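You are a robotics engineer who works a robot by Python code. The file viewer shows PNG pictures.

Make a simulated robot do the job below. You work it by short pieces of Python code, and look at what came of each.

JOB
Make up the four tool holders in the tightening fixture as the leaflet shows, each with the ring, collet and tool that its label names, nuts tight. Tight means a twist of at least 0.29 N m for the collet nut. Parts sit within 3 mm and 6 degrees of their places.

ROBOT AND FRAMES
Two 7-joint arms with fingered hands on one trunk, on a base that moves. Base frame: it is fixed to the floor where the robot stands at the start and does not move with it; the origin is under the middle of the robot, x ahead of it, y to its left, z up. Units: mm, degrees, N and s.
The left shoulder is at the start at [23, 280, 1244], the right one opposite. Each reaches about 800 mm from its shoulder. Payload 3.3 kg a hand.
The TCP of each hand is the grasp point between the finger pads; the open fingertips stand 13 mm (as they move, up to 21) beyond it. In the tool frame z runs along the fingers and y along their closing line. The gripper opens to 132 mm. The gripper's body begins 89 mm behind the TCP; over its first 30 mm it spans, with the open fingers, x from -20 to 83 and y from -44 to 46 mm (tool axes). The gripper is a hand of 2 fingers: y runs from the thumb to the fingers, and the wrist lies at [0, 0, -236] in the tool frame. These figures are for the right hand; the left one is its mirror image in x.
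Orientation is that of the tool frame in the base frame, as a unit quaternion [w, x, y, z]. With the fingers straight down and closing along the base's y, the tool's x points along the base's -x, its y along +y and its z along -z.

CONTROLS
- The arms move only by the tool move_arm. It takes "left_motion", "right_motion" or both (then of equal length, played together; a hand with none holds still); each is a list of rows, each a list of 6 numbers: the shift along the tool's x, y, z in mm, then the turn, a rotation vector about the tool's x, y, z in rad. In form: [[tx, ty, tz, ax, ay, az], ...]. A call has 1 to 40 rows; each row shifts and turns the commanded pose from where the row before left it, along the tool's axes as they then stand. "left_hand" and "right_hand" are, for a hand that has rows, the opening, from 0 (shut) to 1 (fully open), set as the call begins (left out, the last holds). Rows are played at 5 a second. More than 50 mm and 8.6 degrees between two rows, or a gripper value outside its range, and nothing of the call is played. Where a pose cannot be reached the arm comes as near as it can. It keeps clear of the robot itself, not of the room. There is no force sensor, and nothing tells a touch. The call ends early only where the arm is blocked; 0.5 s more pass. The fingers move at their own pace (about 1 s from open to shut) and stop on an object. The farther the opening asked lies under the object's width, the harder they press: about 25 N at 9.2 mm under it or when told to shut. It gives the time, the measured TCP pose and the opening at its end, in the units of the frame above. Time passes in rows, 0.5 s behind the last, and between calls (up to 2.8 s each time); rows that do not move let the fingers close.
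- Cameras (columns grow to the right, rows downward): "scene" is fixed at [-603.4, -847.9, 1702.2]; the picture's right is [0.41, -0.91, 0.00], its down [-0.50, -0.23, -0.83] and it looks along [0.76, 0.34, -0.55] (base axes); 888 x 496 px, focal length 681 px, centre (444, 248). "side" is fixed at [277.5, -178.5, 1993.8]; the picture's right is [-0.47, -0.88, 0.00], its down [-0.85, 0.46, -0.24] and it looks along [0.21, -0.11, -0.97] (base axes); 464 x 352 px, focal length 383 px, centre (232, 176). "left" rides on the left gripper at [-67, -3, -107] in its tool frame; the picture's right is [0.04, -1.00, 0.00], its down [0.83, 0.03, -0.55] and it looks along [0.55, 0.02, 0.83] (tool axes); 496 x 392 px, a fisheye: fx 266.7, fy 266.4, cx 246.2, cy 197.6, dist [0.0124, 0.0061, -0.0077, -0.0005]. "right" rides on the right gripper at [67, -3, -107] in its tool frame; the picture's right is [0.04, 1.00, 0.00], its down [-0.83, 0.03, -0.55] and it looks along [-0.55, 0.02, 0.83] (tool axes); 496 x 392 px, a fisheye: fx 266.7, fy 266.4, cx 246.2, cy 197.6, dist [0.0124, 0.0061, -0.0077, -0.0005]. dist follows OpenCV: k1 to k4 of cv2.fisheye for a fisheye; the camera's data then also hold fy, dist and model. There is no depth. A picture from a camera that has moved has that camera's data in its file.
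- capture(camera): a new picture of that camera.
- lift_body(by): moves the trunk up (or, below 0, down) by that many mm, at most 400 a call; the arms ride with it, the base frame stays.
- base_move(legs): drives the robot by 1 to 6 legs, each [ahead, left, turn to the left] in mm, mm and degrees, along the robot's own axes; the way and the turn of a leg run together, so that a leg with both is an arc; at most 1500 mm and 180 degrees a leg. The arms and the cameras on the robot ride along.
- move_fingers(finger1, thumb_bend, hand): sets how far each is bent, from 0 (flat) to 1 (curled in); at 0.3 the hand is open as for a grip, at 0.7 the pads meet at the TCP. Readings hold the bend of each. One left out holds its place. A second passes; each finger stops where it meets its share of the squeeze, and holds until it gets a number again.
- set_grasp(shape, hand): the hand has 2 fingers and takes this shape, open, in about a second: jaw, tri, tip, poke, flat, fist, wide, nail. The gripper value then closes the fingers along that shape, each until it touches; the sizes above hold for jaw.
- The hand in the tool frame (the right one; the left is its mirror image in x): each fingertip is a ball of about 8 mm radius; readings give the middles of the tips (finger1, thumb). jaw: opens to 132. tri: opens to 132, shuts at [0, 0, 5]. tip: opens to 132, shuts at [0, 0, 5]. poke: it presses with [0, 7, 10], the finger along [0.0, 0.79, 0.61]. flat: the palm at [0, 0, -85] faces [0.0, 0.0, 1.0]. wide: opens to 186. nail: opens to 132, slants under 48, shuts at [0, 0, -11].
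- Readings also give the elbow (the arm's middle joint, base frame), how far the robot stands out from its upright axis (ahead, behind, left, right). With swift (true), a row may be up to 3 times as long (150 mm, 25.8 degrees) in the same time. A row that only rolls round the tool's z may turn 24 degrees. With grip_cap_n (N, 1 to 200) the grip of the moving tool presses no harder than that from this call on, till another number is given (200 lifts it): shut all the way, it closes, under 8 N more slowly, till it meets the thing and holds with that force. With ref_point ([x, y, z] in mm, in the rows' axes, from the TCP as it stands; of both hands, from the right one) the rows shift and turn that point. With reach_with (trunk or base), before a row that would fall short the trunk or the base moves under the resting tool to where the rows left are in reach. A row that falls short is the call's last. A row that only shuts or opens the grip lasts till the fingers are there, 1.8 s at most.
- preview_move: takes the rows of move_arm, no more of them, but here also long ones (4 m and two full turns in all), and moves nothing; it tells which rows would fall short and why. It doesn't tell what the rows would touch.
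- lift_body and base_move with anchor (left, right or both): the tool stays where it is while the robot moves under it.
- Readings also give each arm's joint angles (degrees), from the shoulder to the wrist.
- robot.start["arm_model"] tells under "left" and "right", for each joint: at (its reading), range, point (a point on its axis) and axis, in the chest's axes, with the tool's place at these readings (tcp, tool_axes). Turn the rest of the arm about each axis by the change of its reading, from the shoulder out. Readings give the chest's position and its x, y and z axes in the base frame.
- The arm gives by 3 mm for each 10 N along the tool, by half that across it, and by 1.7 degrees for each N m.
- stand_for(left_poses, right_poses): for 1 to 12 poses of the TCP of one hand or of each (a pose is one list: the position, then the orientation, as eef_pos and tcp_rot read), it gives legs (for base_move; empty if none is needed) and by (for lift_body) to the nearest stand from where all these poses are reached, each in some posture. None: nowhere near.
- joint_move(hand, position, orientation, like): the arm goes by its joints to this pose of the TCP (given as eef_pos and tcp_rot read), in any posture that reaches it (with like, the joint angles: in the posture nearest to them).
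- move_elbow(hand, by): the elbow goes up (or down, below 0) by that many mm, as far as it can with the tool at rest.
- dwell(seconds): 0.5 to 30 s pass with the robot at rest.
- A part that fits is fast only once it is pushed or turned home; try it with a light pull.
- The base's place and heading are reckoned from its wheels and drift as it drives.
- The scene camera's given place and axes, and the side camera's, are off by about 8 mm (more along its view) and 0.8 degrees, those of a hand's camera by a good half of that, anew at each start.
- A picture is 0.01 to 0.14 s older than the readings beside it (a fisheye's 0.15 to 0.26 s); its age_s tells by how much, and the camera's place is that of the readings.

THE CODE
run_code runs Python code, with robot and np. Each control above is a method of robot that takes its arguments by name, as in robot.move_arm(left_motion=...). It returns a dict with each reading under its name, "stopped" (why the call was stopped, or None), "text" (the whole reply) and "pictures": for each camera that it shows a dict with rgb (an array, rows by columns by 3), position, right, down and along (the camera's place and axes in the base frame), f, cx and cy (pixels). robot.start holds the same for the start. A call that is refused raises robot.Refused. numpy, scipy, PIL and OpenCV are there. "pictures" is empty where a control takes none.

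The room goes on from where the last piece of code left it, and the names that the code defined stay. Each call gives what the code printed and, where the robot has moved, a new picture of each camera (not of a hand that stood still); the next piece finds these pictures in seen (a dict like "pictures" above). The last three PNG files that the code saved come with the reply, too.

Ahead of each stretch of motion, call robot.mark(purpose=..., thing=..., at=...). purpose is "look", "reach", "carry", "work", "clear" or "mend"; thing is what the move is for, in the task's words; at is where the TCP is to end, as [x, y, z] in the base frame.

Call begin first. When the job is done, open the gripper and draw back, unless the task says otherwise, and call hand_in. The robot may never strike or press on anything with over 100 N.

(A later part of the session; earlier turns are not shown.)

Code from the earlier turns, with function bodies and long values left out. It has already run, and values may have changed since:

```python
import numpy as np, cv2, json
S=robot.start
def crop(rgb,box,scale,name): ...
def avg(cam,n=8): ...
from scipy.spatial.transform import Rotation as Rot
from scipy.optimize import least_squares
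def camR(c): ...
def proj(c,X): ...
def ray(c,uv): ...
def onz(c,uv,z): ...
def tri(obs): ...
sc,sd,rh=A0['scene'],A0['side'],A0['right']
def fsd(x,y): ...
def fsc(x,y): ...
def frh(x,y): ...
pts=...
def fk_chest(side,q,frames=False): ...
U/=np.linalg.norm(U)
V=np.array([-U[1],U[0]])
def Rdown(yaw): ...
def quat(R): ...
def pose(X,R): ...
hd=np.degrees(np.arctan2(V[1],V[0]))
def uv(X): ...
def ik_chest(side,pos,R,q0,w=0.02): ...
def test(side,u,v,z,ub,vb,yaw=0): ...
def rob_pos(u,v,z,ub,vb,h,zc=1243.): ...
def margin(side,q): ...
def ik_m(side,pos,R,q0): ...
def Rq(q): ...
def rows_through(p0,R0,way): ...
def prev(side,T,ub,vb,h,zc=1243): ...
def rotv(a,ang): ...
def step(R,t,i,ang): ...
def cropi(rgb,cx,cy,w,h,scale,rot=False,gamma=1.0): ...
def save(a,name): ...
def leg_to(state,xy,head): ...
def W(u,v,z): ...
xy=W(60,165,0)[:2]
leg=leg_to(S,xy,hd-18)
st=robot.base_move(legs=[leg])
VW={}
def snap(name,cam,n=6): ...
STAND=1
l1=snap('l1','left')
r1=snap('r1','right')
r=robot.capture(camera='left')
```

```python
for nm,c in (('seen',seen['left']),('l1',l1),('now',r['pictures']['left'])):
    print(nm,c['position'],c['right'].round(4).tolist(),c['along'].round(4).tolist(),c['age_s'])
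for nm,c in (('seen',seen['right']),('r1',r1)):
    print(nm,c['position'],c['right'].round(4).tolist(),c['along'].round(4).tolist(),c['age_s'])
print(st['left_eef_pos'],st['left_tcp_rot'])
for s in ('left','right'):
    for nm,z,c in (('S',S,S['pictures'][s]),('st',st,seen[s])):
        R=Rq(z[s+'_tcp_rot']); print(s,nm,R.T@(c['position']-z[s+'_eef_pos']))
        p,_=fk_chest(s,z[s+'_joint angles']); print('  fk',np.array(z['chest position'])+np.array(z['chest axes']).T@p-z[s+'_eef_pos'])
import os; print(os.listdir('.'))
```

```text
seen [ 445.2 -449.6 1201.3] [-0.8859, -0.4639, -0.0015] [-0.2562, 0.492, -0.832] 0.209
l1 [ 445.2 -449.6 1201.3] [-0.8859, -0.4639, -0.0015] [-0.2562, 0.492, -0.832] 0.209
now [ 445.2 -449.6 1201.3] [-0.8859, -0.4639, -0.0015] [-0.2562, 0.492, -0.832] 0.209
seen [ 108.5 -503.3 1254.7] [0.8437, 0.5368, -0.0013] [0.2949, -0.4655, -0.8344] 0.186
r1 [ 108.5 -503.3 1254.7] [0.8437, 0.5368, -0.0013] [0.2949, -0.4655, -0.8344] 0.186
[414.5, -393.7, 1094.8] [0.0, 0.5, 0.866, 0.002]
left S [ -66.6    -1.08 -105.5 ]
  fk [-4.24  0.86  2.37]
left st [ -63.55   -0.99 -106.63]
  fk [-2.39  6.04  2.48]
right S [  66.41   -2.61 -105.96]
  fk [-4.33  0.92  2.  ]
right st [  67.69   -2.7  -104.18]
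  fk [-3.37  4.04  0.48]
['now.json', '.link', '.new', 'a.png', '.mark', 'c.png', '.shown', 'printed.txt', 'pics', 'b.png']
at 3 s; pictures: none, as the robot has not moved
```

```python
from scipy.interpolate import CubicSpline, PchipInterpolator
def Rz(a): return Rot.from_euler('z',a,degrees=True).as_matrix()
TB=dict(R=np.array([[U[0],V[0],0],[U[1],V[1],0],[0,0,1.]]),t=np.zeros(3))   # table -> base
def toB(X): return TB['R']@np.array(X,float)+TB['t']
def toT(X): return TB['R'].T@(np.array(X,float)-TB['t'])
R0T={'right':np.array([[0,-1,0],[-1,0,0],[0,0,-1.]]).T,'left':np.array([[0,1,0],[1,0,0],[0,0,-1.]]).T}
MNT={'right':np.array([67,-3,-107.]),'left':np.array([-67,-3,-107.])}
def Rtool(side,psi,tilt=0.):
    sg=-1 if side=='right' else 1     # tilt>0: fingers point away from the camera's side
    return Rz(psi)@R0T[side]@Rot.from_euler('y',sg*tilt,degrees=True).as_matrix()
CMD={}
def init_cmd(side,z,c=None):
    R=Rq(z[side+'_tcp_rot']); p=np.array(z[side+'_eef_pos'])
    if c is not None: p=(p+c['position']-R@MNT[side])/2
    CMD[side]=(p,R)
PSI={}
def cur(side):
    p,R=CMD[side]; RT_=TB['R'].T@R; y=RT_[:,1]; y0=R0T[side][:,1]
    psi=np.degrees(np.arctan2(y[1],y[0])-np.arctan2(y0[1],y0[0]))
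    ref=PSI.get(side,0); psi=ref+(psi-ref+180)%360-180
    zl=Rz(-psi)@RT_[:,2]
    return np.r_[toT(p),psi,np.degrees(np.arctan2(zl[1],-zl[2]))]
def plan(side,way,vmax=42,amax=8.0,ramp=2.5,nmin=1,n=None):
    w=[cur(side)]
    for a in way:
        a=list(a); w.append(np.array(a+list(w[-1][len(a):]),float))
    w=np.array(w); dw=np.diff(w,axis=0)
    d=np.maximum(np.maximum(np.linalg.norm(dw[:,:3],axis=1)/vmax,np.hypot(dw[:,3],dw[:,4])/amax),1e-3)
    s=np.r_[0,np.cumsum(d)]; f=PchipInterpolator(s,w)
    ss=np.linspace(0,s[-1],800); ww=f(ss); dd=np.diff(ww,axis=0)
    c=np.r_[0,np.cumsum(np.maximum(np.linalg.norm(dd[:,:3],axis=1)/vmax,np.hypot(dd[:,3],dd[:,4])/amax)+1e-9)]
    k=n or max(nmin,1)
    while True:
        i=np.arange(k); v=np.minimum(1,np.minimum(i+1,k-i)/ramp)
        if n or v.sum()>=c[-1]: break
        k+=1
    pts_=f(np.interp(np.cumsum(v)/v.sum()*c[-1],c,ss))
    # residual orientation offset is blended out along the way
    R0=CMD[side][1]; off=Rot.from_matrix((TB['R']@Rtool(side,w[0][3],w[0][4])).T@R0).as_rotvec()
    poses=[(toB(a[:3]),TB['R']@Rtool(side,a[3],a[4])@Rot.from_rotvec(off*(1-(j+1)/k)).as_matrix()) for j,a in enumerate(pts_)]
    return poses,pts_
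LOG=[]
def report(side):
    p=toT(st[side+'_eef_pos']); c=cur(side); e=np.degrees(Rot.from_matrix(Rq(st[side+'_tcp_rot'])@CMD[side][1].T).as_rotvec())
    print(side,'cmd',c,'read-cmd',p-c[:3],'rot',TB['R'].T@e,'w',st[side+'_width'],'J',np.round(st[side+'_joint angles']).astype(int).tolist(),'zc',st['chest position'][2],'stop',st['stopped'])
def play(side,poses,psi_end,hand=None,quiet=False,pre=0,post=0,**kw):
    global st
    rows=[[0.]*6]*pre+rows_through(*CMD[side],poses)+[[0.]*6]*post
    for i in range(0,len(rows),40):
        a={side+'_motion':rows[i:i+40]}
        if hand is not None and i==0: a[side+'_hand']=float(hand)
        st=robot.move_arm(**a,**kw)
        if st['stopped']:
            print('STOPPED',st['text']); PSI[side]=psi_end; init_cmd(side,st); raise RuntimeError('stopped')
    if poses: CMD[side]=poses[-1]
    PSI[side]=psi_end; LOG.append((side,cur(side),st))
    if 'short' in st['text']: print(st['text'])
    if not quiet: report(side)
def go(side,way,hand=None,vmax=42,amax=8.0,ramp=2.5,nmin=1,quiet=False,**kw):
    poses,p=plan(side,way,vmax,amax,ramp,nmin); play(side,poses,p[-1][3],hand,quiet,**kw)
def check(side,way,**kw):
    poses,p=plan(side,way,**kw); rows=rows_through(*CMD[side],poses)
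    print(len(rows),robot.preview_move(**{side+'_motion':rows[:40]})['text'].split('\n')[0])
def mark(purpose,thing,X): robot.mark(purpose=purpose,thing=thing,at=[round(float(x),1) for x in toB(X[:3])])
init_cmd('left',st,l1); init_cmd('right',st,r1); PSI['left']=-180
print(cur('left'),cur('right'))
# where the left camera puts the sockets and the near right holder
for k,p,z in (('S1',(375,517),874),('S2',(578,430),874),('S3',(828,341),874),('S4',(1085,261),874),('Hnr',(113,718),934),('Hnl',(42,746),934)):
    print(k,toT(onz(l1,(p[0]/3-.5,p[1]/3-.5),z)[0]))
check('left',[(-200,570,1060,-90,0),(-378,516,995,0,0)])
```

```text
[  10.82  570.2  1094.62 -197.71    0.11] [ 316.99  483.78 1148.99  -17.61   -0.1 ]
S1 [-196.38  532.16  874.  ]
S2 [-79.77 533.89 874.  ]
S3 [ 35.95 534.24 874.  ]
S4 [153.1  536.56 874.  ]
Hnr [-404.89  508.56  934.  ]
Hnl [-506.79  509.49  934.  ]
27 left hand would fall short: row 20, 21, 22, 23, 24, 25, 26, 27 (row 20: joint 3, 5 at its end (1 is at the shoulder); short by 12.0 mm and 5.0 degrees; another posture of the arm reaches the last pose; with reach_with the robot looks for a place from which the rows are in reach)
at 3 s; pictures: scene, side
```

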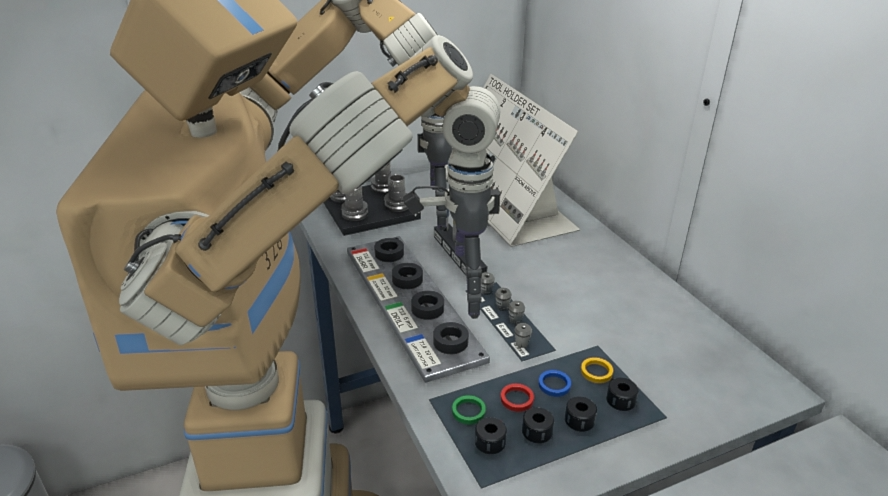

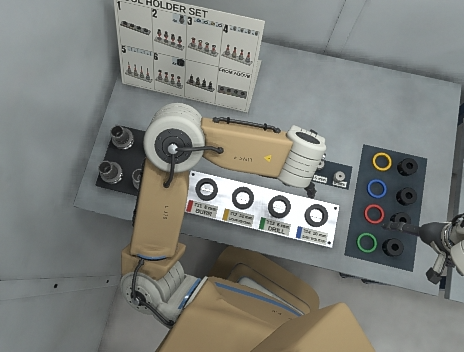

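```python
rh['cam']='right'; rh['stand']=0; VW['rh']=rh
for n_,c in (('sc',sc),('sd',sd)): c['cam']=n_; c['stand']=0; VW[n_]=c
OBS=[]
for k,o in pts.items():
    if k[0]=='S': continue
    for c,p in o: OBS.append(({id(sc):'sc',id(sd):'sd',id(rh):'rh'}[id(c)],k,p))
fl1=lambda x,y:(x/3-.5,y/3-.5); fr1=lambda x,y:(496-x/4-.5,260-y/4-.5)
for k,p in dict(boltFL=(274,471),boltFR=(1158,145),boltNR=(1192,366),boltNL=(378,629),Rr=(1347,86),Rg=(1356,265),mat4=(1270,371),cm1=(632,125),T1b=(185,265),T2b=(260,203),T3b=(352,145),T4b=(457,84),T1top=(85,301),T2top=(153,241),T3top=(253,161),T4top=(370,82),C1=(636,13),H_nr=(113,718),H_nl=(42,746)).items(): OBS.append(('l1',k,fl1(*p)))
for k,p in dict(boltFR=(639,532),boltNR=(682,793),Ry=(834,137),Rb=(865,291),Rr=(916,448),Rg=(953,662),N1=(985,76),N2=(1062,224),N3=(1105,386),N4=(1144,586),mat1=(705,112),mat2=(1076,33),mat3=(1347,673),mat4=(844,828),cm1=(237,485),cm2=(699,383),C1=(229,366),C2=(339,325),C4=(576,309),T4top=(33,311),T4b=(129,394),T3b=(63,410)).items(): OBS.append(('r1',k,fr1(*p)))
OBS+=[('sc','boltNR',fsc(386,690)),('sc','boltNL',fsc(161,326)),('sc','mat4',fsc(387,779)),('rh','boltNL',frh(752,686)),('rh','boltNR',frh(1340,1168))]
# parameters
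PAR={}; SIG={}; PRI={}
def addp(n,v,sig=None):
    PAR[n]=np.atleast_1d(np.array(v,float)); 
    if sig is not None: PRI[n]=PAR[n].copy(); SIG[n]=np.ones(len(PAR[n]))*sig
TB0=dict(R=TB['R'].copy(),t=TB['t'].copy())
addp('st0',[0,0,0],[30,30,3]); addp('st1',[0,0,0],[30,30,3])
for s in ('left','right'): addp('m_'+s,np.zeros(6),[3,3,3,.35,.35,.35])
for s in ('sc','sd'): addp('m_'+s,np.zeros(6),[6,6,12,.7,.7,.7])
def stand_T(k,P=None):
    x=(P or PAR)['st%d'%k]; return TB0['R']@Rz(x[2]),TB0['R']@np.r_[x[0],x[1],0]
def camT(name,P=None):
    P=P or PAR; c=VW[name]; Rb,tb=stand_T(c['stand'],P)
    if 'R0' not in c: c['R0']=camR(c)
    R=Rb.T@c['R0']; p=Rb.T@(c['position']-tb)
    m=P['m_'+c['cam']]; p=p+R@m[:3]; R=R@Rot.from_rotvec(np.radians(m[3:])).as_matrix()
    if 'v_'+name in P:
        m=P['v_'+name]; p=p+m[:3]; R=Rot.from_rotvec(np.radians(m[3:])).as_matrix()@R
    d={k:c[k] for k in ('f','cx','cy','fy','dist','model','rgb') if k in c}; d.update(position=p,R=R); return d
def camR(c):
    if 'R' in c: return c['R']
    u,s,vt=np.linalg.svd(np.array([c['right'],c['down'],c['along']]).T); return u@vt
def addview(n): addp('v_'+n,np.zeros(6),[1,1,1,.1,.1,.1])
for n_ in ('rh','l1','r1'): addview(n_)
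for k in set(o[1] for o in OBS):
    X,_=tri([(camT(v),p) for v,kk,p in OBS if kk==k]); addp(k,X)
def solve(free,resid,loss='soft_l1',nfev=30):
    sz=[len(PAR[k]) for k in free]; ix=np.r_[0,np.cumsum(sz)]
    def unpack(x):
        P=dict(PAR)
        for k,a,b in zip(free,ix[:-1],ix[1:]): P[k]=x[a:b]
        return P
    def f(x):
        P=unpack(x); r=resid(P); r=np.sign(r)*np.sqrt(2*(np.sqrt(1+r*r)-1))
        return np.concatenate([r]+[(P[k]-PRI[k])/SIG[k] for k in free if k in PRI])
    r=least_squares(f,np.concatenate([PAR[k] for k in free]),max_nfev=nfev,x_scale='jac')
    PAR.update({k:v.copy() for k,v in unpack(r.x).items()})
    try: cov=np.sqrt(np.diag(np.linalg.inv(r.jac.T@r.jac)))
    except Exception: cov=np.zeros(ix[-1])
    return {k:cov[a:b] for k,a,b in zip(free,ix[:-1],ix[1:])}
def res_pts(P):
    out=[]
    for v in sorted(set(o[0] for o in OBS)):
        o=[a for a in OBS if a[0]==v]
        out.append(((proj(camT(v,P),[P[a[1]] for a in o])-np.array([a[2] for a in o]))/0.4).ravel())
    b=np.array([P[k] for k in ('boltFL','boltFR','boltNL','boltNR')]); m=np.array([P[k][2] for k in ('mat1','mat2','mat3','mat4','cm1','cm2')])
    out.append((b[:,2]-b[:,2].mean())/.1); out.append((m-m.mean())/.3)
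    out.append(np.array([b[0,1]-573,b[1,1]-573,b[0,0]+b[1,0]+40])/.1)
    return np.concatenate(out)
sg=solve(list(PAR),res_pts)
print('rms',np.sqrt(np.mean(res_pts(PAR)**2))*.4)
for k in sorted(PAR): print(k,PAR[k],sg[k].round(1))
```

```text
rms 0.19117770630965003
C1 [ 13.02 678.61 896.34] [0.6 0.9 3.2]
C2 [ 73.33 685.58 895.33] [0.9 1.  3.2]
C3 [121.6  689.02 894.73] [1.2 1.2 3.3]
C4 [188.34 665.44 894.59] [1.5 1.  3.2]
H_fl [-468.36  624.28  955.59] [3.4 1.4 3.3]
H_fr [-368.88  625.27  954.33] [2.7 1.4 3.3]
H_nl [-470.06  516.68  952.13] [3.3 1.  3.2]
H_nr [-370.95  516.4   953.01] [2.5 0.9 3. ]
N1 [386.69 748.52 885.87] [2.7 1.6 3.3]
N2 [395.95 657.91 885.94] [2.7 1.1 3.3]
N3 [388.81 580.06 886.12] [2.7 0.8 3.3]
N4 [377.43 499.6  885.63] [2.6 0.9 3.3]
Rb [308.97 662.36 862.14] [2.2 1.1 3.5]
Rg [305.37 496.18 863.15] [2.1 0.8 3.4]
Rr [313.14 584.72 862.84] [2.2 0.6 3.3]
Ry [311.95 750.36 862.93] [2.3 1.6 3.5]
T1b [-208.94  682.85  885.74] [1.5 1.1 3.4]
T1top [-210.04  685.94  952.19] [1.5 1.  3. ]
T2b [-159.47  685.45  883.76] [1.2 1.  3.4]
T2top [-159.95  684.84  958.41] [1.5 1.  3.1]
T3b [-108.6   684.62  885.4 ] [0.9 1.  3.3]
T3top [-110.45  686.08  955.53] [1.2 1.  3.2]
T4b [-59.18 684.79 884.55] [0.8 1.  3.5]
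T4top [-59.63 685.19 961.65] [0.8 0.9 3. ]
boltFL [-238.04  573.    868.58] [1.4 0.1 3.3]
boltFR [198.04 573.   868.57] [1.4 0.1 3.3]
boltNL [-237.6   468.51  868.58] [1.5 1.  3.3]
boltNR [197.54 468.95 868.57] [1.5 0.8 3.3]
cm1 [ -9.12 641.79 853.13] [0.5 0.7 3.4]
cm2 [229.2  641.56 853.23] [1.7 0.8 3.4]
m_left [ 0.79 -1.44  4.49 -0.37 -0.17 -0.08] [2.5 2.3 2.2 0.2 0.2 0.2]
m_right [ 2.02  2.15 -2.51 -0.06 -0.25 -0.06] [2.2 2.1 2.2 0.2 0.2 0.2]
m_sc [ 1.92 -5.52 -4.16  0.6   0.59 -0.07] [4.5 3.7 8.5 0.1 0.2 0.2]
m_sd [ 3.05 -2.8   3.36 -0.09  0.02  0.15] [4.2 4.4 5.2 0.2 0.2 0.2]
mat1 [250.48 795.21 853.19] [1.9 1.7 3.4]
mat2 [449.49 796.18 853.25] [3.1 1.8 3.4]
mat3 [449.57 447.84 853.14] [3.1 1.2 3.4]
mat4 [250.9  446.54 853.2 ] [1.8 1.  3.4]
st0 [3.04 4.33 0.1 ] [3.1 3.1 0.2]
st1 [2.47 1.42 0.36] [3.3 2.5 0.2]
v_l1 [ 0.03 -0.17 -0.5  -0.02  0.02 -0.  ] [1.  1.  1.  0.1 0.1 0.1]
v_r1 [-0.03  0.16  0.18  0.02  0.01 -0.01] [1.  1.  0.9 0.1 0.1 0.1]
v_rh [-0.03 -0.18  0.18  0.01 -0.03 -0.  ] [1.  1.  0.9 0.1 0.1 0.1]
at 3 s; pictures: none, as the robot has not moved
```

```python
NOM={}
for s,sg_ in (('right',1),('left',-1)):
    Rs=[Rq(z[s+'_tcp_rot']).T@camR(c) for z,c in ((S,S['pictures'][s]),(st,VW[s[0]+'1']))]
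    NOM[s]=Rot.from_matrix(Rs).mean().as_matrix(); print(s,NOM[s].T.round(4).tolist())
def camTool(side,P=None,rgb=None):
    m=(P or PAR)['m_'+side]; c=VW[side[0]+'1']
    d={k:c[k] for k in ('f','cx','cy','fy','dist','model')}
    d.update(position=MNT[side]+NOM[side]@m[:3],R=NOM[side]@Rot.from_rotvec(np.radians(m[3:])).as_matrix(),rgb=rgb); return d
def ball(c,X,r,t=None):
    t=np.linspace(0,2*np.pi,60) if t is None else t
    d=np.array(X)-c['position']; D=np.linalg.norm(d); d=d/D
    a=np.cross(d,camR(c)[:,1]); a/=np.linalg.norm(a); b=np.cross(d,a)
    return np.array(X)-d*r*r/D+r*np.sqrt(1-r*r/D/D)*(np.outer(np.cos(t),a)+np.outer(np.sin(t),b))
def overlay(c,curves,ctr,w,h,scale,rot=False,gamma=1.,dots=None,col=(0,255,0)):
    x0=int(round(ctr[0]-w/2)); y0=int(round(ctr[1]-h/2))
    a=cropi(c['rgb'],ctr[0],ctr[1],w,h,scale,False,gamma).copy()
    for X in curves:
        p=(proj(c,X)-[x0,y0]+.5)*scale-.5
        for q in p: cv2.circle(a,(int(round(q[0])),int(round(q[1]))),1,col,-1)
    if dots is not None:
        for q in (np.array(dots)-[x0,y0]+.5)*scale-.5: cv2.circle(a,(int(round(q[0])),int(round(q[1]))),1,(255,0,0),-1)
    return a[::-1,::-1].copy() if rot else a
tiles=[]
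for s,v in (('right','rh'),('left','l1')):
    c=camTool(s,rgb=VW[v]['rgb']); row=[]
    for X in st[s+'_fingertips']:
        row.append(overlay(c,[ball(c,X,8)],proj(c,X)[0]+[0,15],70,70,5,True,.6))
    tiles+=row
save(np.hstack(tiles),'a.png')
```

```text
right [[0.0408, 0.9992, -0.0002], [-0.8321, 0.0339, -0.5536], [-0.5531, 0.0227, 0.8328]]
left [[0.0397, -0.9992, -0.0005], [0.8322, 0.0334, -0.5535], [0.5531, 0.0216, 0.8328]]
at 3 s; pictures: a.png
```

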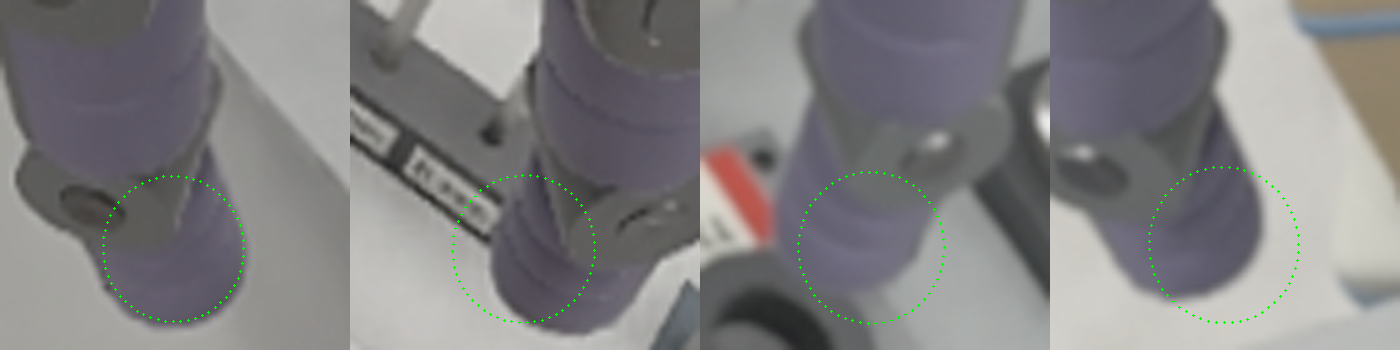

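```python
def setTB(k):
    TB['R'],TB['t']=stand_T(k)
setTB(1)
def prevw(side,way,dz=0):
    P_=[]; a0=cur(side)
    for a in way:
        a=np.array(list(a)+list(a0[len(a):]),float); 
        k=int(abs(a[3]-a0[3])//120)+1
        for j in range(1,k+1):
            b=a0+(a-a0)*j/k; P_.append((toB(b[:3]-[0,0,dz]),TB['R']@Rtool(side,b[3],b[4])))
        a0=a
    return robot.preview_move(**{side+'_motion':rows_through(*CMD[side],P_)})['text'].split('\n')[0]
for dz in (0,60,100,140):
    print(dz,prevw('left',[(-200,570,1070,-90,0),(-371,516,1005,0),(-371,516,930),(-371,516,990),(-200,560,1000),(146,535,1000),(146,535,940),(146,535,1020),(-369,625,1005),(-369,625,930),(-369,625,990),(-187,535,990),(-470,517,1005),(-470,517,930),(-468,624,1005),(-468,624,930)],dz))
```

```text
0 left hand would fall short: row 2, 3, 4, 5, 9, 13, 14, 15, 16 (row 2: joint 3, 5 at its end (1 is at the shoulder); short by 118.0 mm and 55.0 degrees; another posture of the arm reaches the last pose; with reach_with the robot looks for a place from which the rows are in reach)
60 left hand would fall short: row 2, 3, 4, 5, 13, 14, 15, 16 (row 2: joint 3, 5 at its end (1 is at the shoulder); short by 93.0 mm and 44.0 degrees; another posture of the arm reaches the last pose; with reach_with the robot looks for a place from which the rows are in reach)
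100 left hand would fall short: row 2, 3 (row 2: joint 3, 5 at its end (1 is at the shoulder); short by 61.0 mm and 29.0 degrees; another posture of the arm reaches the last pose; with reach_with the robot looks for a place from which the rows are in reach)
140 every row is in reach
at 3 s; pictures: scene, side
```

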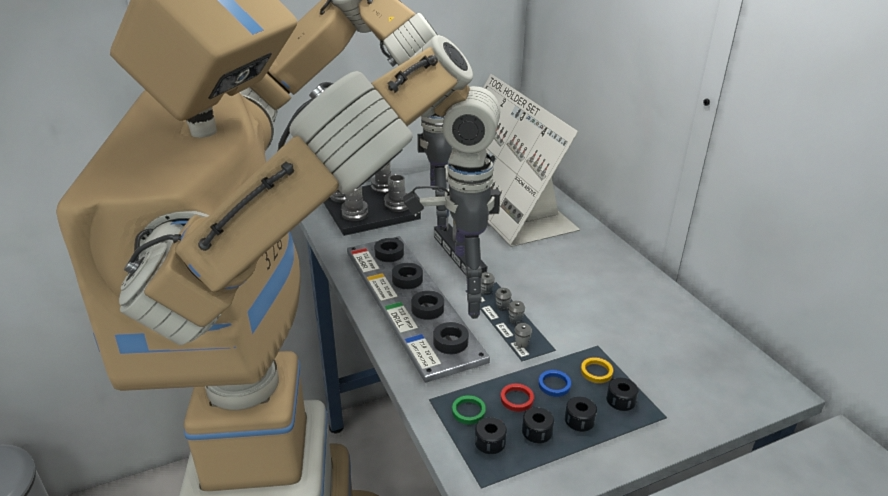

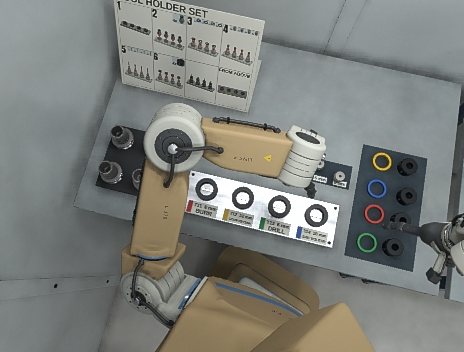

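```python
mark('reach','tool holder',(-371,516,1005))
st=robot.lift_body(by=140,anchor='both'); print(st['stopped']); report('left'); report('right')
init_cmd('left',st); init_cmd('right',st)
way=[(-200,565,1060,-95,0),(-371,516,1000,0,0)]
poses,p=plan('left',way); txt=robot.preview_move(left_motion=rows_through(*CMD['left'],poses))['text']; print(txt)
if txt.startswith('every row'):
    go('left',way,hand=66/132)
    l2=snap('l2','left')
```

```text
None
left cmd [  11.91  568.72 1094.62 -198.07    0.11] read-cmd [-1.51 -0.56 -0.82] rot [ 0.02 -0.11  0.16] w 132.0 J [113, 17, -120, 106, -62, 15, -93] zc 1383.0 stop None
right cmd [ 317.53  480.38 1148.99  -17.97   -0.1 ] read-cmd [ 1.06  0.88 -0.49] rot [ 0.02 -0.11  0.  ] w 131.9 J [118, 14, -114, 101, -69, 23, 86] zc 1383.0 stop None
every row is in reach
left fingertips at the last pose, as now bent (base frame): [[581.0, -128.0, 997.0], [680.0, -17.0, 997.0]]
left cmd [-371.  516. 1000.    0.    0.] read-cmd [2.07 0.81 2.4 ] rot [-0.04  0.11 -0.37] w 66.1 J [106, 96, -124, 116, -74, -9, 37] zc 1383.5 stop None
at 12 s; pictures: scene, left, side
```

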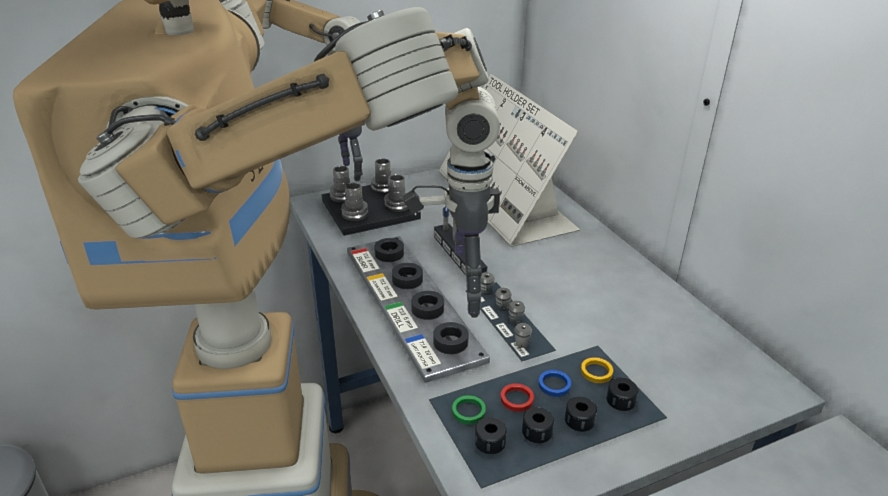

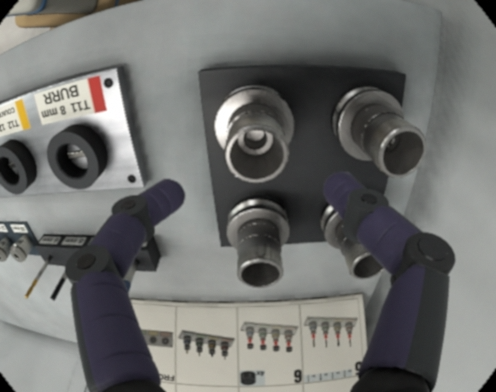

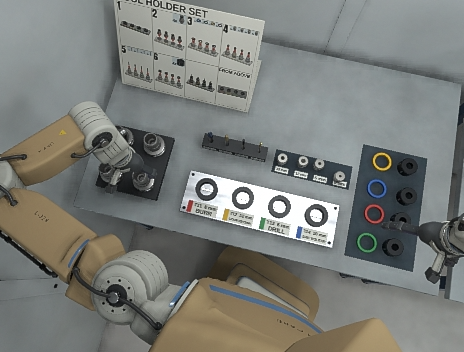

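```python
print('elbow',toT(st['left_elbow']),st['stands out'],st['left_fingertips'])
print(l2['Rt'].T@(l2['position']-l2['tcp']))
save(cropi(l2['rgb'],248,220,496,344,3,True),'a.png')
save(cropi(l2['rgb'],255,135,110,110,8,True,.8),'b.png')
```

```text
elbow [-477.69  357.15 1367.2 ] [422.0, 301.0, 636.0, 384.0] [[-0.5, 41.2, 5.5], [-0.7, -40.9, 4.9]]
[ -66.08   -4.08 -105.54]
at 12 s; pictures: a.png, b.png
```

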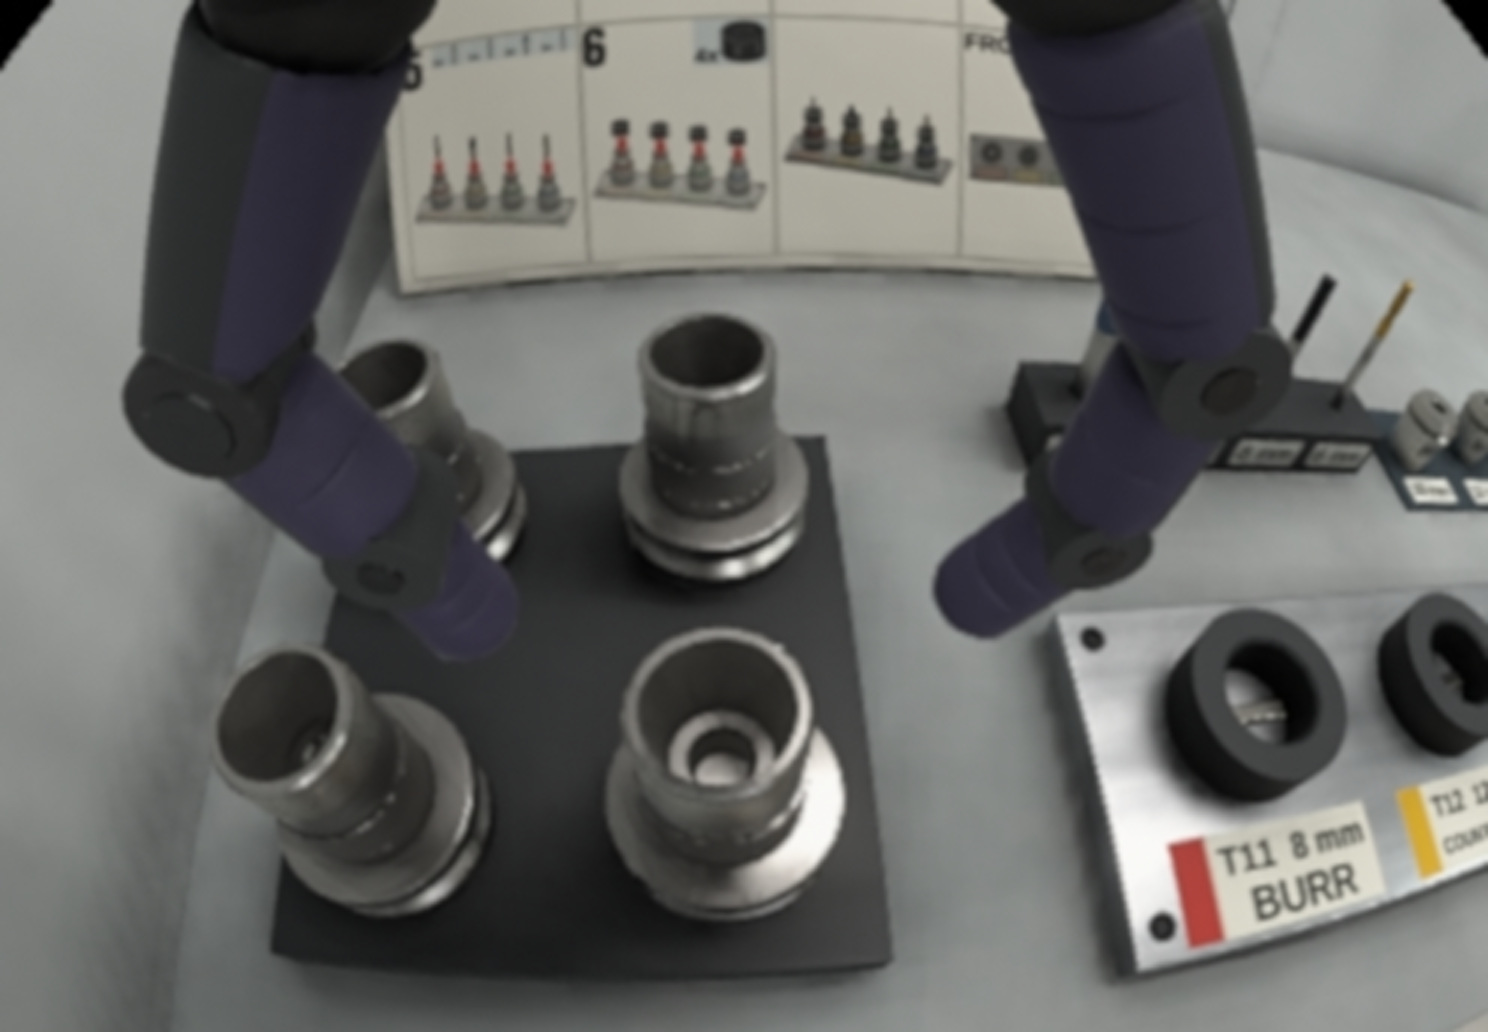

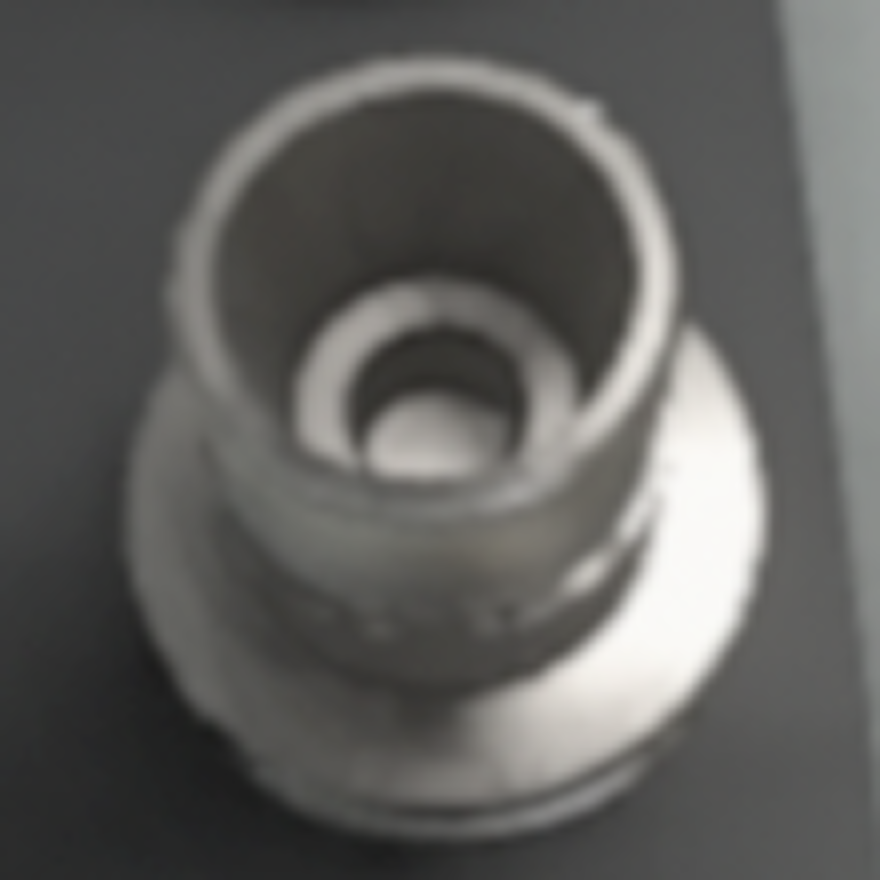

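```python
from scipy.ndimage import map_coordinates, gaussian_filter
def circ(C,r,t): t=np.radians(t); return np.array(C,float)+r*np.c_[np.cos(t),np.sin(t),0*t]
def azim(c,C): d=c['position']-np.array(C); return np.degrees(np.arctan2(d[1],d[0]))
def find_edges(c,X,X2,pol,rad=3.,thr=4.,ch=None,mask=True):
    """X: points on the curve, X2: the same moved outward a little. pol +1: brighter outward"""
    img=c['rgb'].astype(float); g=img.mean(2) if ch is None else img@np.array(ch,float)
    p=proj(c,X); o=proj(c,X2)-p
    tg=np.gradient(p,axis=0); bad=np.linalg.norm(tg,axis=1)>3*np.median(np.linalg.norm(tg,axis=1))+1e-9
    tg/=np.linalg.norm(tg,axis=1)[:,None]+1e-12
    n=np.c_[-tg[:,1],tg[:,0]]; n*=np.sign((n*o).sum(1))[:,None]
    s=np.arange(-rad-1,rad+1.01,.25)
    prof=0
    for a in (-.7,0,.7):
        q=p[:,None]+n[:,None]*s[None,:,None]+a*tg[:,None]
        prof=prof+map_coordinates(g,[q[...,1],q[...,0]],order=3,mode='nearest')/3
    gr=(prof[:,4:]-prof[:,:-4]); ss=s[2:-2]; gr=np.abs(gr) if pol==0 else gr*pol
    i=np.argmax(gr*np.exp(-.5*(ss/(1.5*rad))**2),1); k=np.arange(len(p))
    for _ in range(4):
        i=np.clip(i,1,len(ss)-2); i=i+(gr[k,i+1]>gr[k,i]).astype(int)-(gr[k,i-1]>gr[k,i]).astype(int)
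    ok=(i>0)&(i<len(ss)-1); i=np.clip(i,1,len(ss)-2)
    a,b,d=gr[k,i-1],gr[k,i],gr[k,i+1]; den=a-2*b+d
    off=ss[i]+.25*np.clip(.5*(a-d)/np.where(np.abs(den)<1e-9,-1e-9,den),-1,1)
    H,Wd=g.shape; ok&=(b>thr)&~bad&(p[:,0]>3)&(p[:,0]<Wd-4)&(p[:,1]>3)&(p[:,1]<H-4)
    if mask and c.get('model')=='fisheye':
        ok&=np.hypot(p[:,0]-248,p[:,1]-196)<278
        pur=cv2.dilate(((img[...,2]-img[...,1]>9)&(img[...,0]-img[...,1]>0.5)&(img[...,2]>img[...,0])&(img[...,2]<130)).astype(np.uint8),np.ones((7,7)))
        ok&=pur[np.clip(p[:,1].round().astype(int),0,H-1),np.clip(p[:,0].round().astype(int),0,Wd-1)]==0
    return ok,p+n*off[:,None],n
# circle features: (view, centre(P), radius(P), arcs about the camera's azimuth, polarity)
FE={}
def addfe(view,key,cf,rf,arcs,pol,sig=.35,**kw): FE[view,key]=dict(view=view,cf=cf,rf=rf,arcs=arcs,pol=pol,sig=sig,kw=kw)
def measure(views=None,rad=3.):
    for (v,key),f in FE.items():
        if views and v not in views: continue
        c=camT(v); C=f['cf'](PAR); r=f['rf'](PAR); az=azim(c,C); T=[];Pp=[];Nn=[]
        px=r/np.linalg.norm(c['position']-C)*c['f']; stp=np.degrees(2.5/px)
        for a,b in f['arcs']:
            t=az+np.linspace(a,b,max(3,int((b-a)/stp)))
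            ok,p,n=find_edges(c,circ(C,r,t),circ(C,r+.3,t),f['pol'],rad,**f['kw']); T.append(t[ok]);Pp.append(p[ok]);Nn.append(n[ok])
        f['t'],f['p'],f['n']=np.concatenate(T),np.concatenate(Pp),np.concatenate(Nn)
def res_fe(P,views=None):
    out=[]
    for v in sorted(set(k[0] for k in FE)):
        if views and v not in views: continue
        fs=[f for k,f in FE.items() if k[0]==v and len(f['t'])]
        if not fs: continue
        X=np.concatenate([circ(f['cf'](P),f['rf'](P),f['t']) for f in fs])
        out.append(((proj(camT(v,P),X)-np.concatenate([f['p'] for f in fs]))*np.concatenate([f['n']/f['sig'] for f in fs])).sum(1))
    return np.concatenate(out)
def show(v,ctr,w,h,scale,rot=True,gamma=.8):
    c=camT(v); fs=[f for k,f in FE.items() if k[0]==v]
    return overlay(c,[circ(f['cf'](PAR),f['rf'](PAR),np.arange(0,360,10)) for f in fs],ctr,w,h,scale,rot,gamma,dots=np.concatenate([f['p'] for f in fs]))
def blob(c,p,r=5):
    g=c['rgb'].astype(float).mean(2); p=np.array(p,float)
    for _ in range(4):
        yy,xx=np.mgrid[int(p[1])-r-1:int(p[1])+r+3,int(p[0])-r-1:int(p[0])+r+3]; m=np.hypot(xx-p[0],yy-p[1])<=r
        z=g[np.clip(yy,0,g.shape[0]-1),np.clip(xx,0,g.shape[1]-1)]; lo,hi=z[m].min(),np.percentile(z[m],70)
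        w=np.clip((lo+.65*(hi-lo)-z)/(.4*(hi-lo)),0,1)*m; p=np.array([(w*xx).sum(),(w*yy).sum()])/w.sum()
    return tuple(p)
def add_bolts(v,names):
    c=camT(v)
    for k in names:
        X=PAR[k]; r=int(np.clip(7*c['f']/np.linalg.norm(X-c['position']),4,9)); OBS.append((v,k,blob(c,blob(c,proj(c,X)[0],r+3),r)))
addview('l2')
fl2=lambda x,y:(496-x/3-.5,392-y/3-.5)
for k,p in dict(boltFL=(1092,638),boltNL=(1162,926),T4top=(1408,284),T3top=(1329,279),T4b=(1338,405),cm1=(1407,511)).items(): OBS.append(('l2',k,fl2(*p)))
OBS=[(v,k,blob(VW[v],p,4 if v in('sc','sd') else 5) if k.startswith('bolt') and not(v=='l1' and k=='boltNL') and not (v=='rh' and k=='boltNR') and not (v=='sc' and k=='boltFL') else p) for v,k,p in OBS]
for k,p in dict(H_nr=(716,708),H_fr=(707,355),H_nl=(282,718)).items(): OBS.append(('l2',k,fl2(*p)))
addview0=solve(list(PAR),res_pts)
addp('S',[-184.5,109.6,535,889]); addp('Sr',[31.5,18.5])   # u0, pitch, v, top z ; outer, inner
def Sc(P,i,z=None): s=P['S']; return np.array([s[0]+i*s[1],s[2],s[3] if z is None else z])
def add_socket(v,i):
    addfe(v,'So%d'%i,lambda P:Sc(P,i),lambda P:P['Sr'][0],[(100,260)],+1,thr=8)
    addfe(v,'Si%d'%i,lambda P:Sc(P,i),lambda P:P['Sr'][1],[(120,240)],+1,thr=3)
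    addfe(v,'Sn%d'%i,lambda P:Sc(P,i),lambda P:P['Sr'][1],[(-45,45)],-1,thr=10)
    addfe(v,'Sb%d'%i,lambda P:Sc(P,i,P['boltFL'][2]),lambda P:P['Sr'][0],[(-70,70)],+1,thr=8,sig=.6)
for v,I in (('l1',range(4)),('r1',(1,2,3)),('rh',range(4)),('l2',(0,1)),('sc',range(4)),('sd',range(3))):
    for i in I: add_socket(v,i)
allres=lambda P:np.r_[res_pts(P),res_fe(P)]
for rad in (5,3): measure(rad=rad); solve(['S','Sr'],res_fe)
measure(rad=2); sg=solve(list(PAR),allres,nfev=8)
for k in ('S','Sr','H_nr','H_fr','H_nl','H_fl','boltFL','mat1','m_left','m_right','v_l1','v_l2','st1'): print(k,PAR[k],sg[k].round(1))
print(np.sqrt(np.mean(res_pts(PAR)**2))*.4,np.median(np.abs(res_fe(PAR)))*.35)
save(np.vstack([show('l1',(245,125),320,160,4,False),show('l2',(160,170),320,150,4)]),'a.png')
```

```text
S [-185.45  110.34  535.85  888.87] [0.7 0.4 0.3 2.5]
Sr [33.02 19.7 ] [0.1 0.1]
H_nr [-371.03  516.69  952.42] [1.4 0.5 2.4]
H_fr [-370.65  626.43  952.  ] [1.5 0.9 2.5]
H_nl [-471.77  516.93  950.01] [2.1 0.6 2.6]
H_fl [-469.78  625.2   954.13] [2.4 1.2 2.8]
boltFL [-238.62  573.    867.51] [0.9 0.1 2.5]
mat1 [251.33 795.58 851.8 ] [1.3 1.3 2.6]
m_left [-2.56 -2.63  4.48 -0.22 -0.17  0.21] [1.1 1.5 1.8 0.1 0.1 0.2]
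m_right [ 3.65  3.27 -1.74  0.09 -0.28  0.05] [1.9 1.8 2.  0.1 0.1 0.1]
v_l1 [-0.13 -0.17  0.   -0.02  0.11  0.12] [1.  1.  0.8 0.1 0.1 0.1]
v_l2 [ 0.21 -0.18 -0.58 -0.03  0.09 -0.15] [1.  1.  0.8 0.1 0.1 0.1]
st1 [-1.12  3.44  0.26] [1.9 0.9 0.2]
0.2806061997053507 0.15083387481011426
at 12 s; pictures: a.png
```

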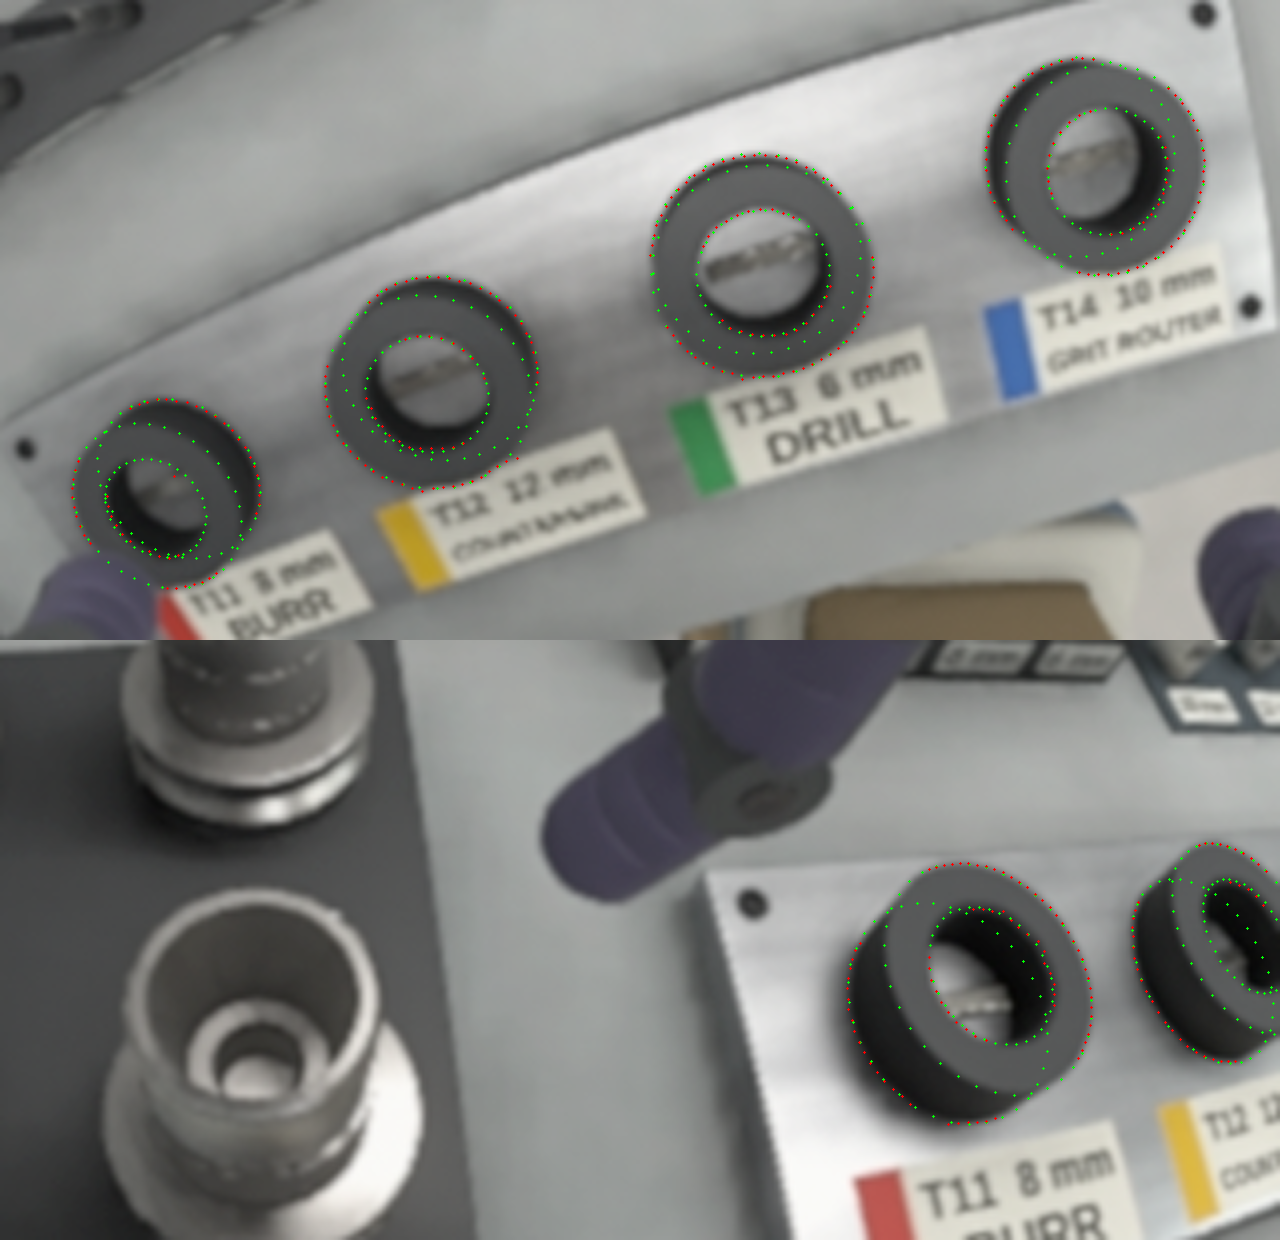

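```python
HN=['H_nr','H_fr','H_nl','H_fl']
for k in HN: addp('x'+k,PAR[k][:2])
OBS=[o for o in OBS if o[1] not in HN]
for k in HN: PAR.pop(k)
addp('Hg',[952,15.8,18.2,897,31.5,910,11.5])  # top z, r in, r out, flange top z, flange r, inner step z, r
def add_holder(v,k,cf=None,inner=False,fl=((60,110),(250,300))):
    cf=cf or (lambda P,z:np.r_[P['x'+k],z])
    addfe(v,k+'i',lambda P:cf(P,P['Hg'][0]),lambda P:P['Hg'][1],[(70,290)] if inner else [(-180,175)],+1,thr=6)
    addfe(v,k+'o',lambda P:cf(P,P['Hg'][0]),lambda P:P['Hg'][2],[(110,250)],-1,thr=6,sig=.6)
    addfe(v,k+'f',lambda P:cf(P,P['Hg'][3]),lambda P:P['Hg'][4],list(fl),-1,thr=6,sig=.5)
    if inner: addfe(v,k+'s',lambda P:cf(P,P['Hg'][5]),lambda P:P['Hg'][6],[(100,260)],-1,thr=6,sig=.5)
for v,K in (('l2',HN[:3]),('rh',HN),('sd',HN),('l1',['H_nr'])):
    for k in K: add_holder(v,k,inner=(v=='l2' and k=='H_nr'))
for rad in (5,3,2): measure(rad=rad); solve(['Hg']+['x'+k for k in HN],res_fe)
sg=solve(list(PAR),allres,nfev=8)
for k in ['S','Hg']+['x'+k for k in HN]+['m_left','v_l2']: print(k,PAR[k],sg[k].round(1))
def handT(v):
    """pose of the hand in the table frame, from its camera's fitted pose"""
    c=camT(v); m=camTool(VW[v]['cam']); R=c['R']@m['R'].T; return c['position']-R@m['position'],R
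p,R=handT('l2'); print('hand',p,'holder top in tool',R.T@(np.r_[PAR['xH_nr'],PAR['Hg'][0]]-p))
save(np.hstack([show('l2',(320,185),220,220,3),show('rh',(275,255),132,132,5)]),'a.png')
```

```text
S [-185.43  110.28  535.88  889.11] [0.7 0.4 0.3 2.5]
Hg [954.16  16.24  19.06 899.72  31.7  925.64  12.35] [2.3 0.1 0.1 2.5 0.2 2.6 0.3]
xH_nr [-370.39  515.43] [1.4 0.4]
xH_fr [-370.39  625.82] [1.4 0.4]
xH_nl [-470.48  515.3 ] [1.8 0.4]
xH_fl [-470.49  625.35] [1.8 0.5]
m_left [-3.04 -3.    4.37 -0.31 -0.12  0.22] [1.1 1.5 1.8 0.1 0.1 0.2]
v_l2 [ 0.24 -0.2  -0.67  0.01  0.04 -0.13] [1.  1.  0.7 0.1 0.1 0.1]
hand [-367.17  514.33 1000.09] holder top in tool [ 1.26 -3.2  45.92]
at 12 s; pictures: a.png
```

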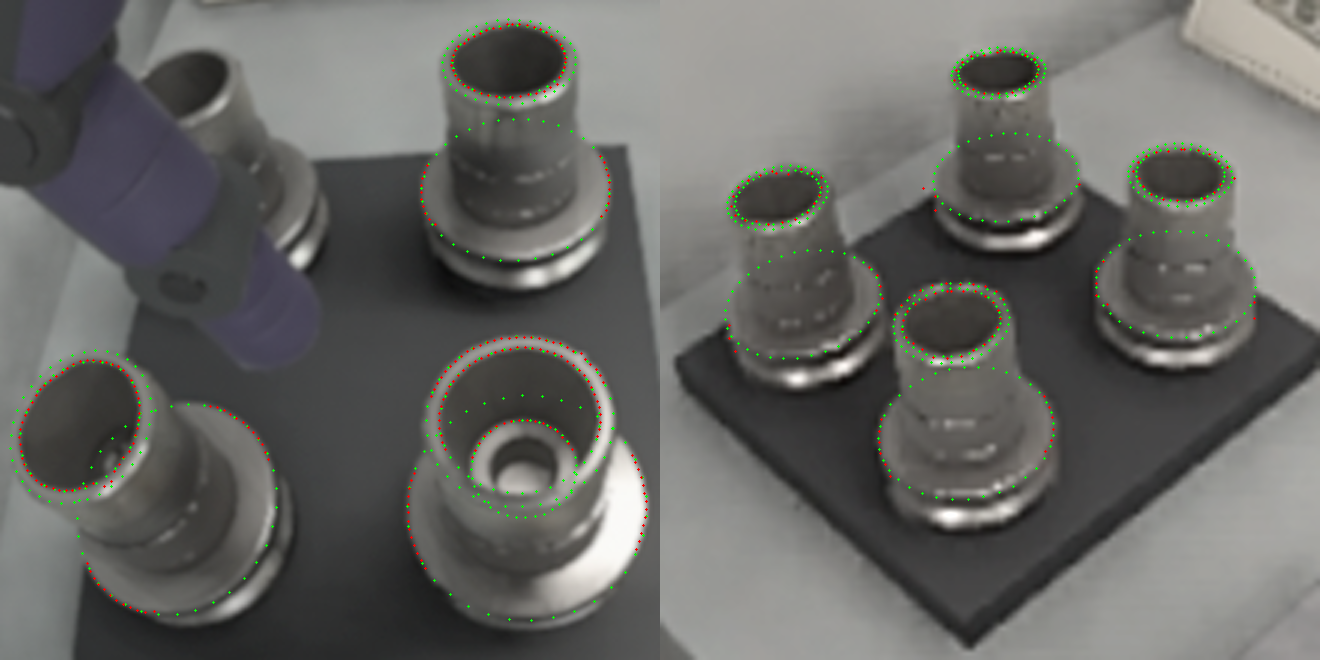

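```python
OFF={'left':np.zeros(3),'right':np.zeros(3)}
def sync(v):
    side=VW[v]['cam']; p,R=handT(v); OFF[side]=p-cur(side)[:3]
    e=np.degrees(Rot.from_matrix(R@(TB['R'].T@CMD[side][1]).T).as_rotvec()); print('sync',v,'hand',p,'OFF',OFF[side],'rot',e)
def gov(side,way,**kw):
    go(side,[list(np.array(a[:3],float)-OFF[side])+list(a[3:]) for a in way],**kw)
def grip(side,w,rows=1,**kw):
    play(side,[],PSI[side],hand=w/132,post=rows,**kw)
sync('l2')
h=PAR['xH_nr']
mark('reach','tool holder',(*h,934))
gov('left',[(*h,975),(*h,934)],vmax=25)
grip('left',0)
l3=snap('l3','left',4)
if 33<st['left_width']<41:
    mark('carry','tool holder',(*h,990))
    gov('left',[(*h,990)],vmax=20)
    l4=snap('l4','left',4); s4=snap('s4','scene',6)
    save(np.hstack([cropi(l3['rgb'],250,170,220,200,3,True),cropi(l4['rgb'],250,170,220,200,3,True)]),'a.png')
    save(cropi(s4['rgb'],360,175,90,100,8,False,.8),'b.png')
```

```text
sync l2 hand [-367.17  514.33 1000.09] OFF [ 3.83 -1.67  0.09] rot [-0.21  0.03 -0.3 ]
left cmd [-374.22  517.1   933.91    0.      0.  ] read-cmd [1.63 0.18 0.99] rot [-0.38  0.35 -0.26] w 66.1 J [95, 88, -134, 108, -53, -11, 34] zc 1383.4 stop None
left cmd [-374.22  517.1   933.91    0.      0.  ] read-cmd [ 1.19 -0.07  1.19] rot [-0.15  0.07 -0.26] w 34.8 J [95, 88, -134, 108, -53, -11, 34] zc 1383.4 stop None
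left cmd [-374.22  517.1   989.91    0.      0.  ] read-cmd [ 0.54 -1.6   2.29] rot [-0.04  0.11 -0.16] w 4.1 J [102, 95, -123, 114, -71, -10, 36] zc 1383.5 stop None
at 17 s; pictures: scene, left, side, a.png, b.png
```

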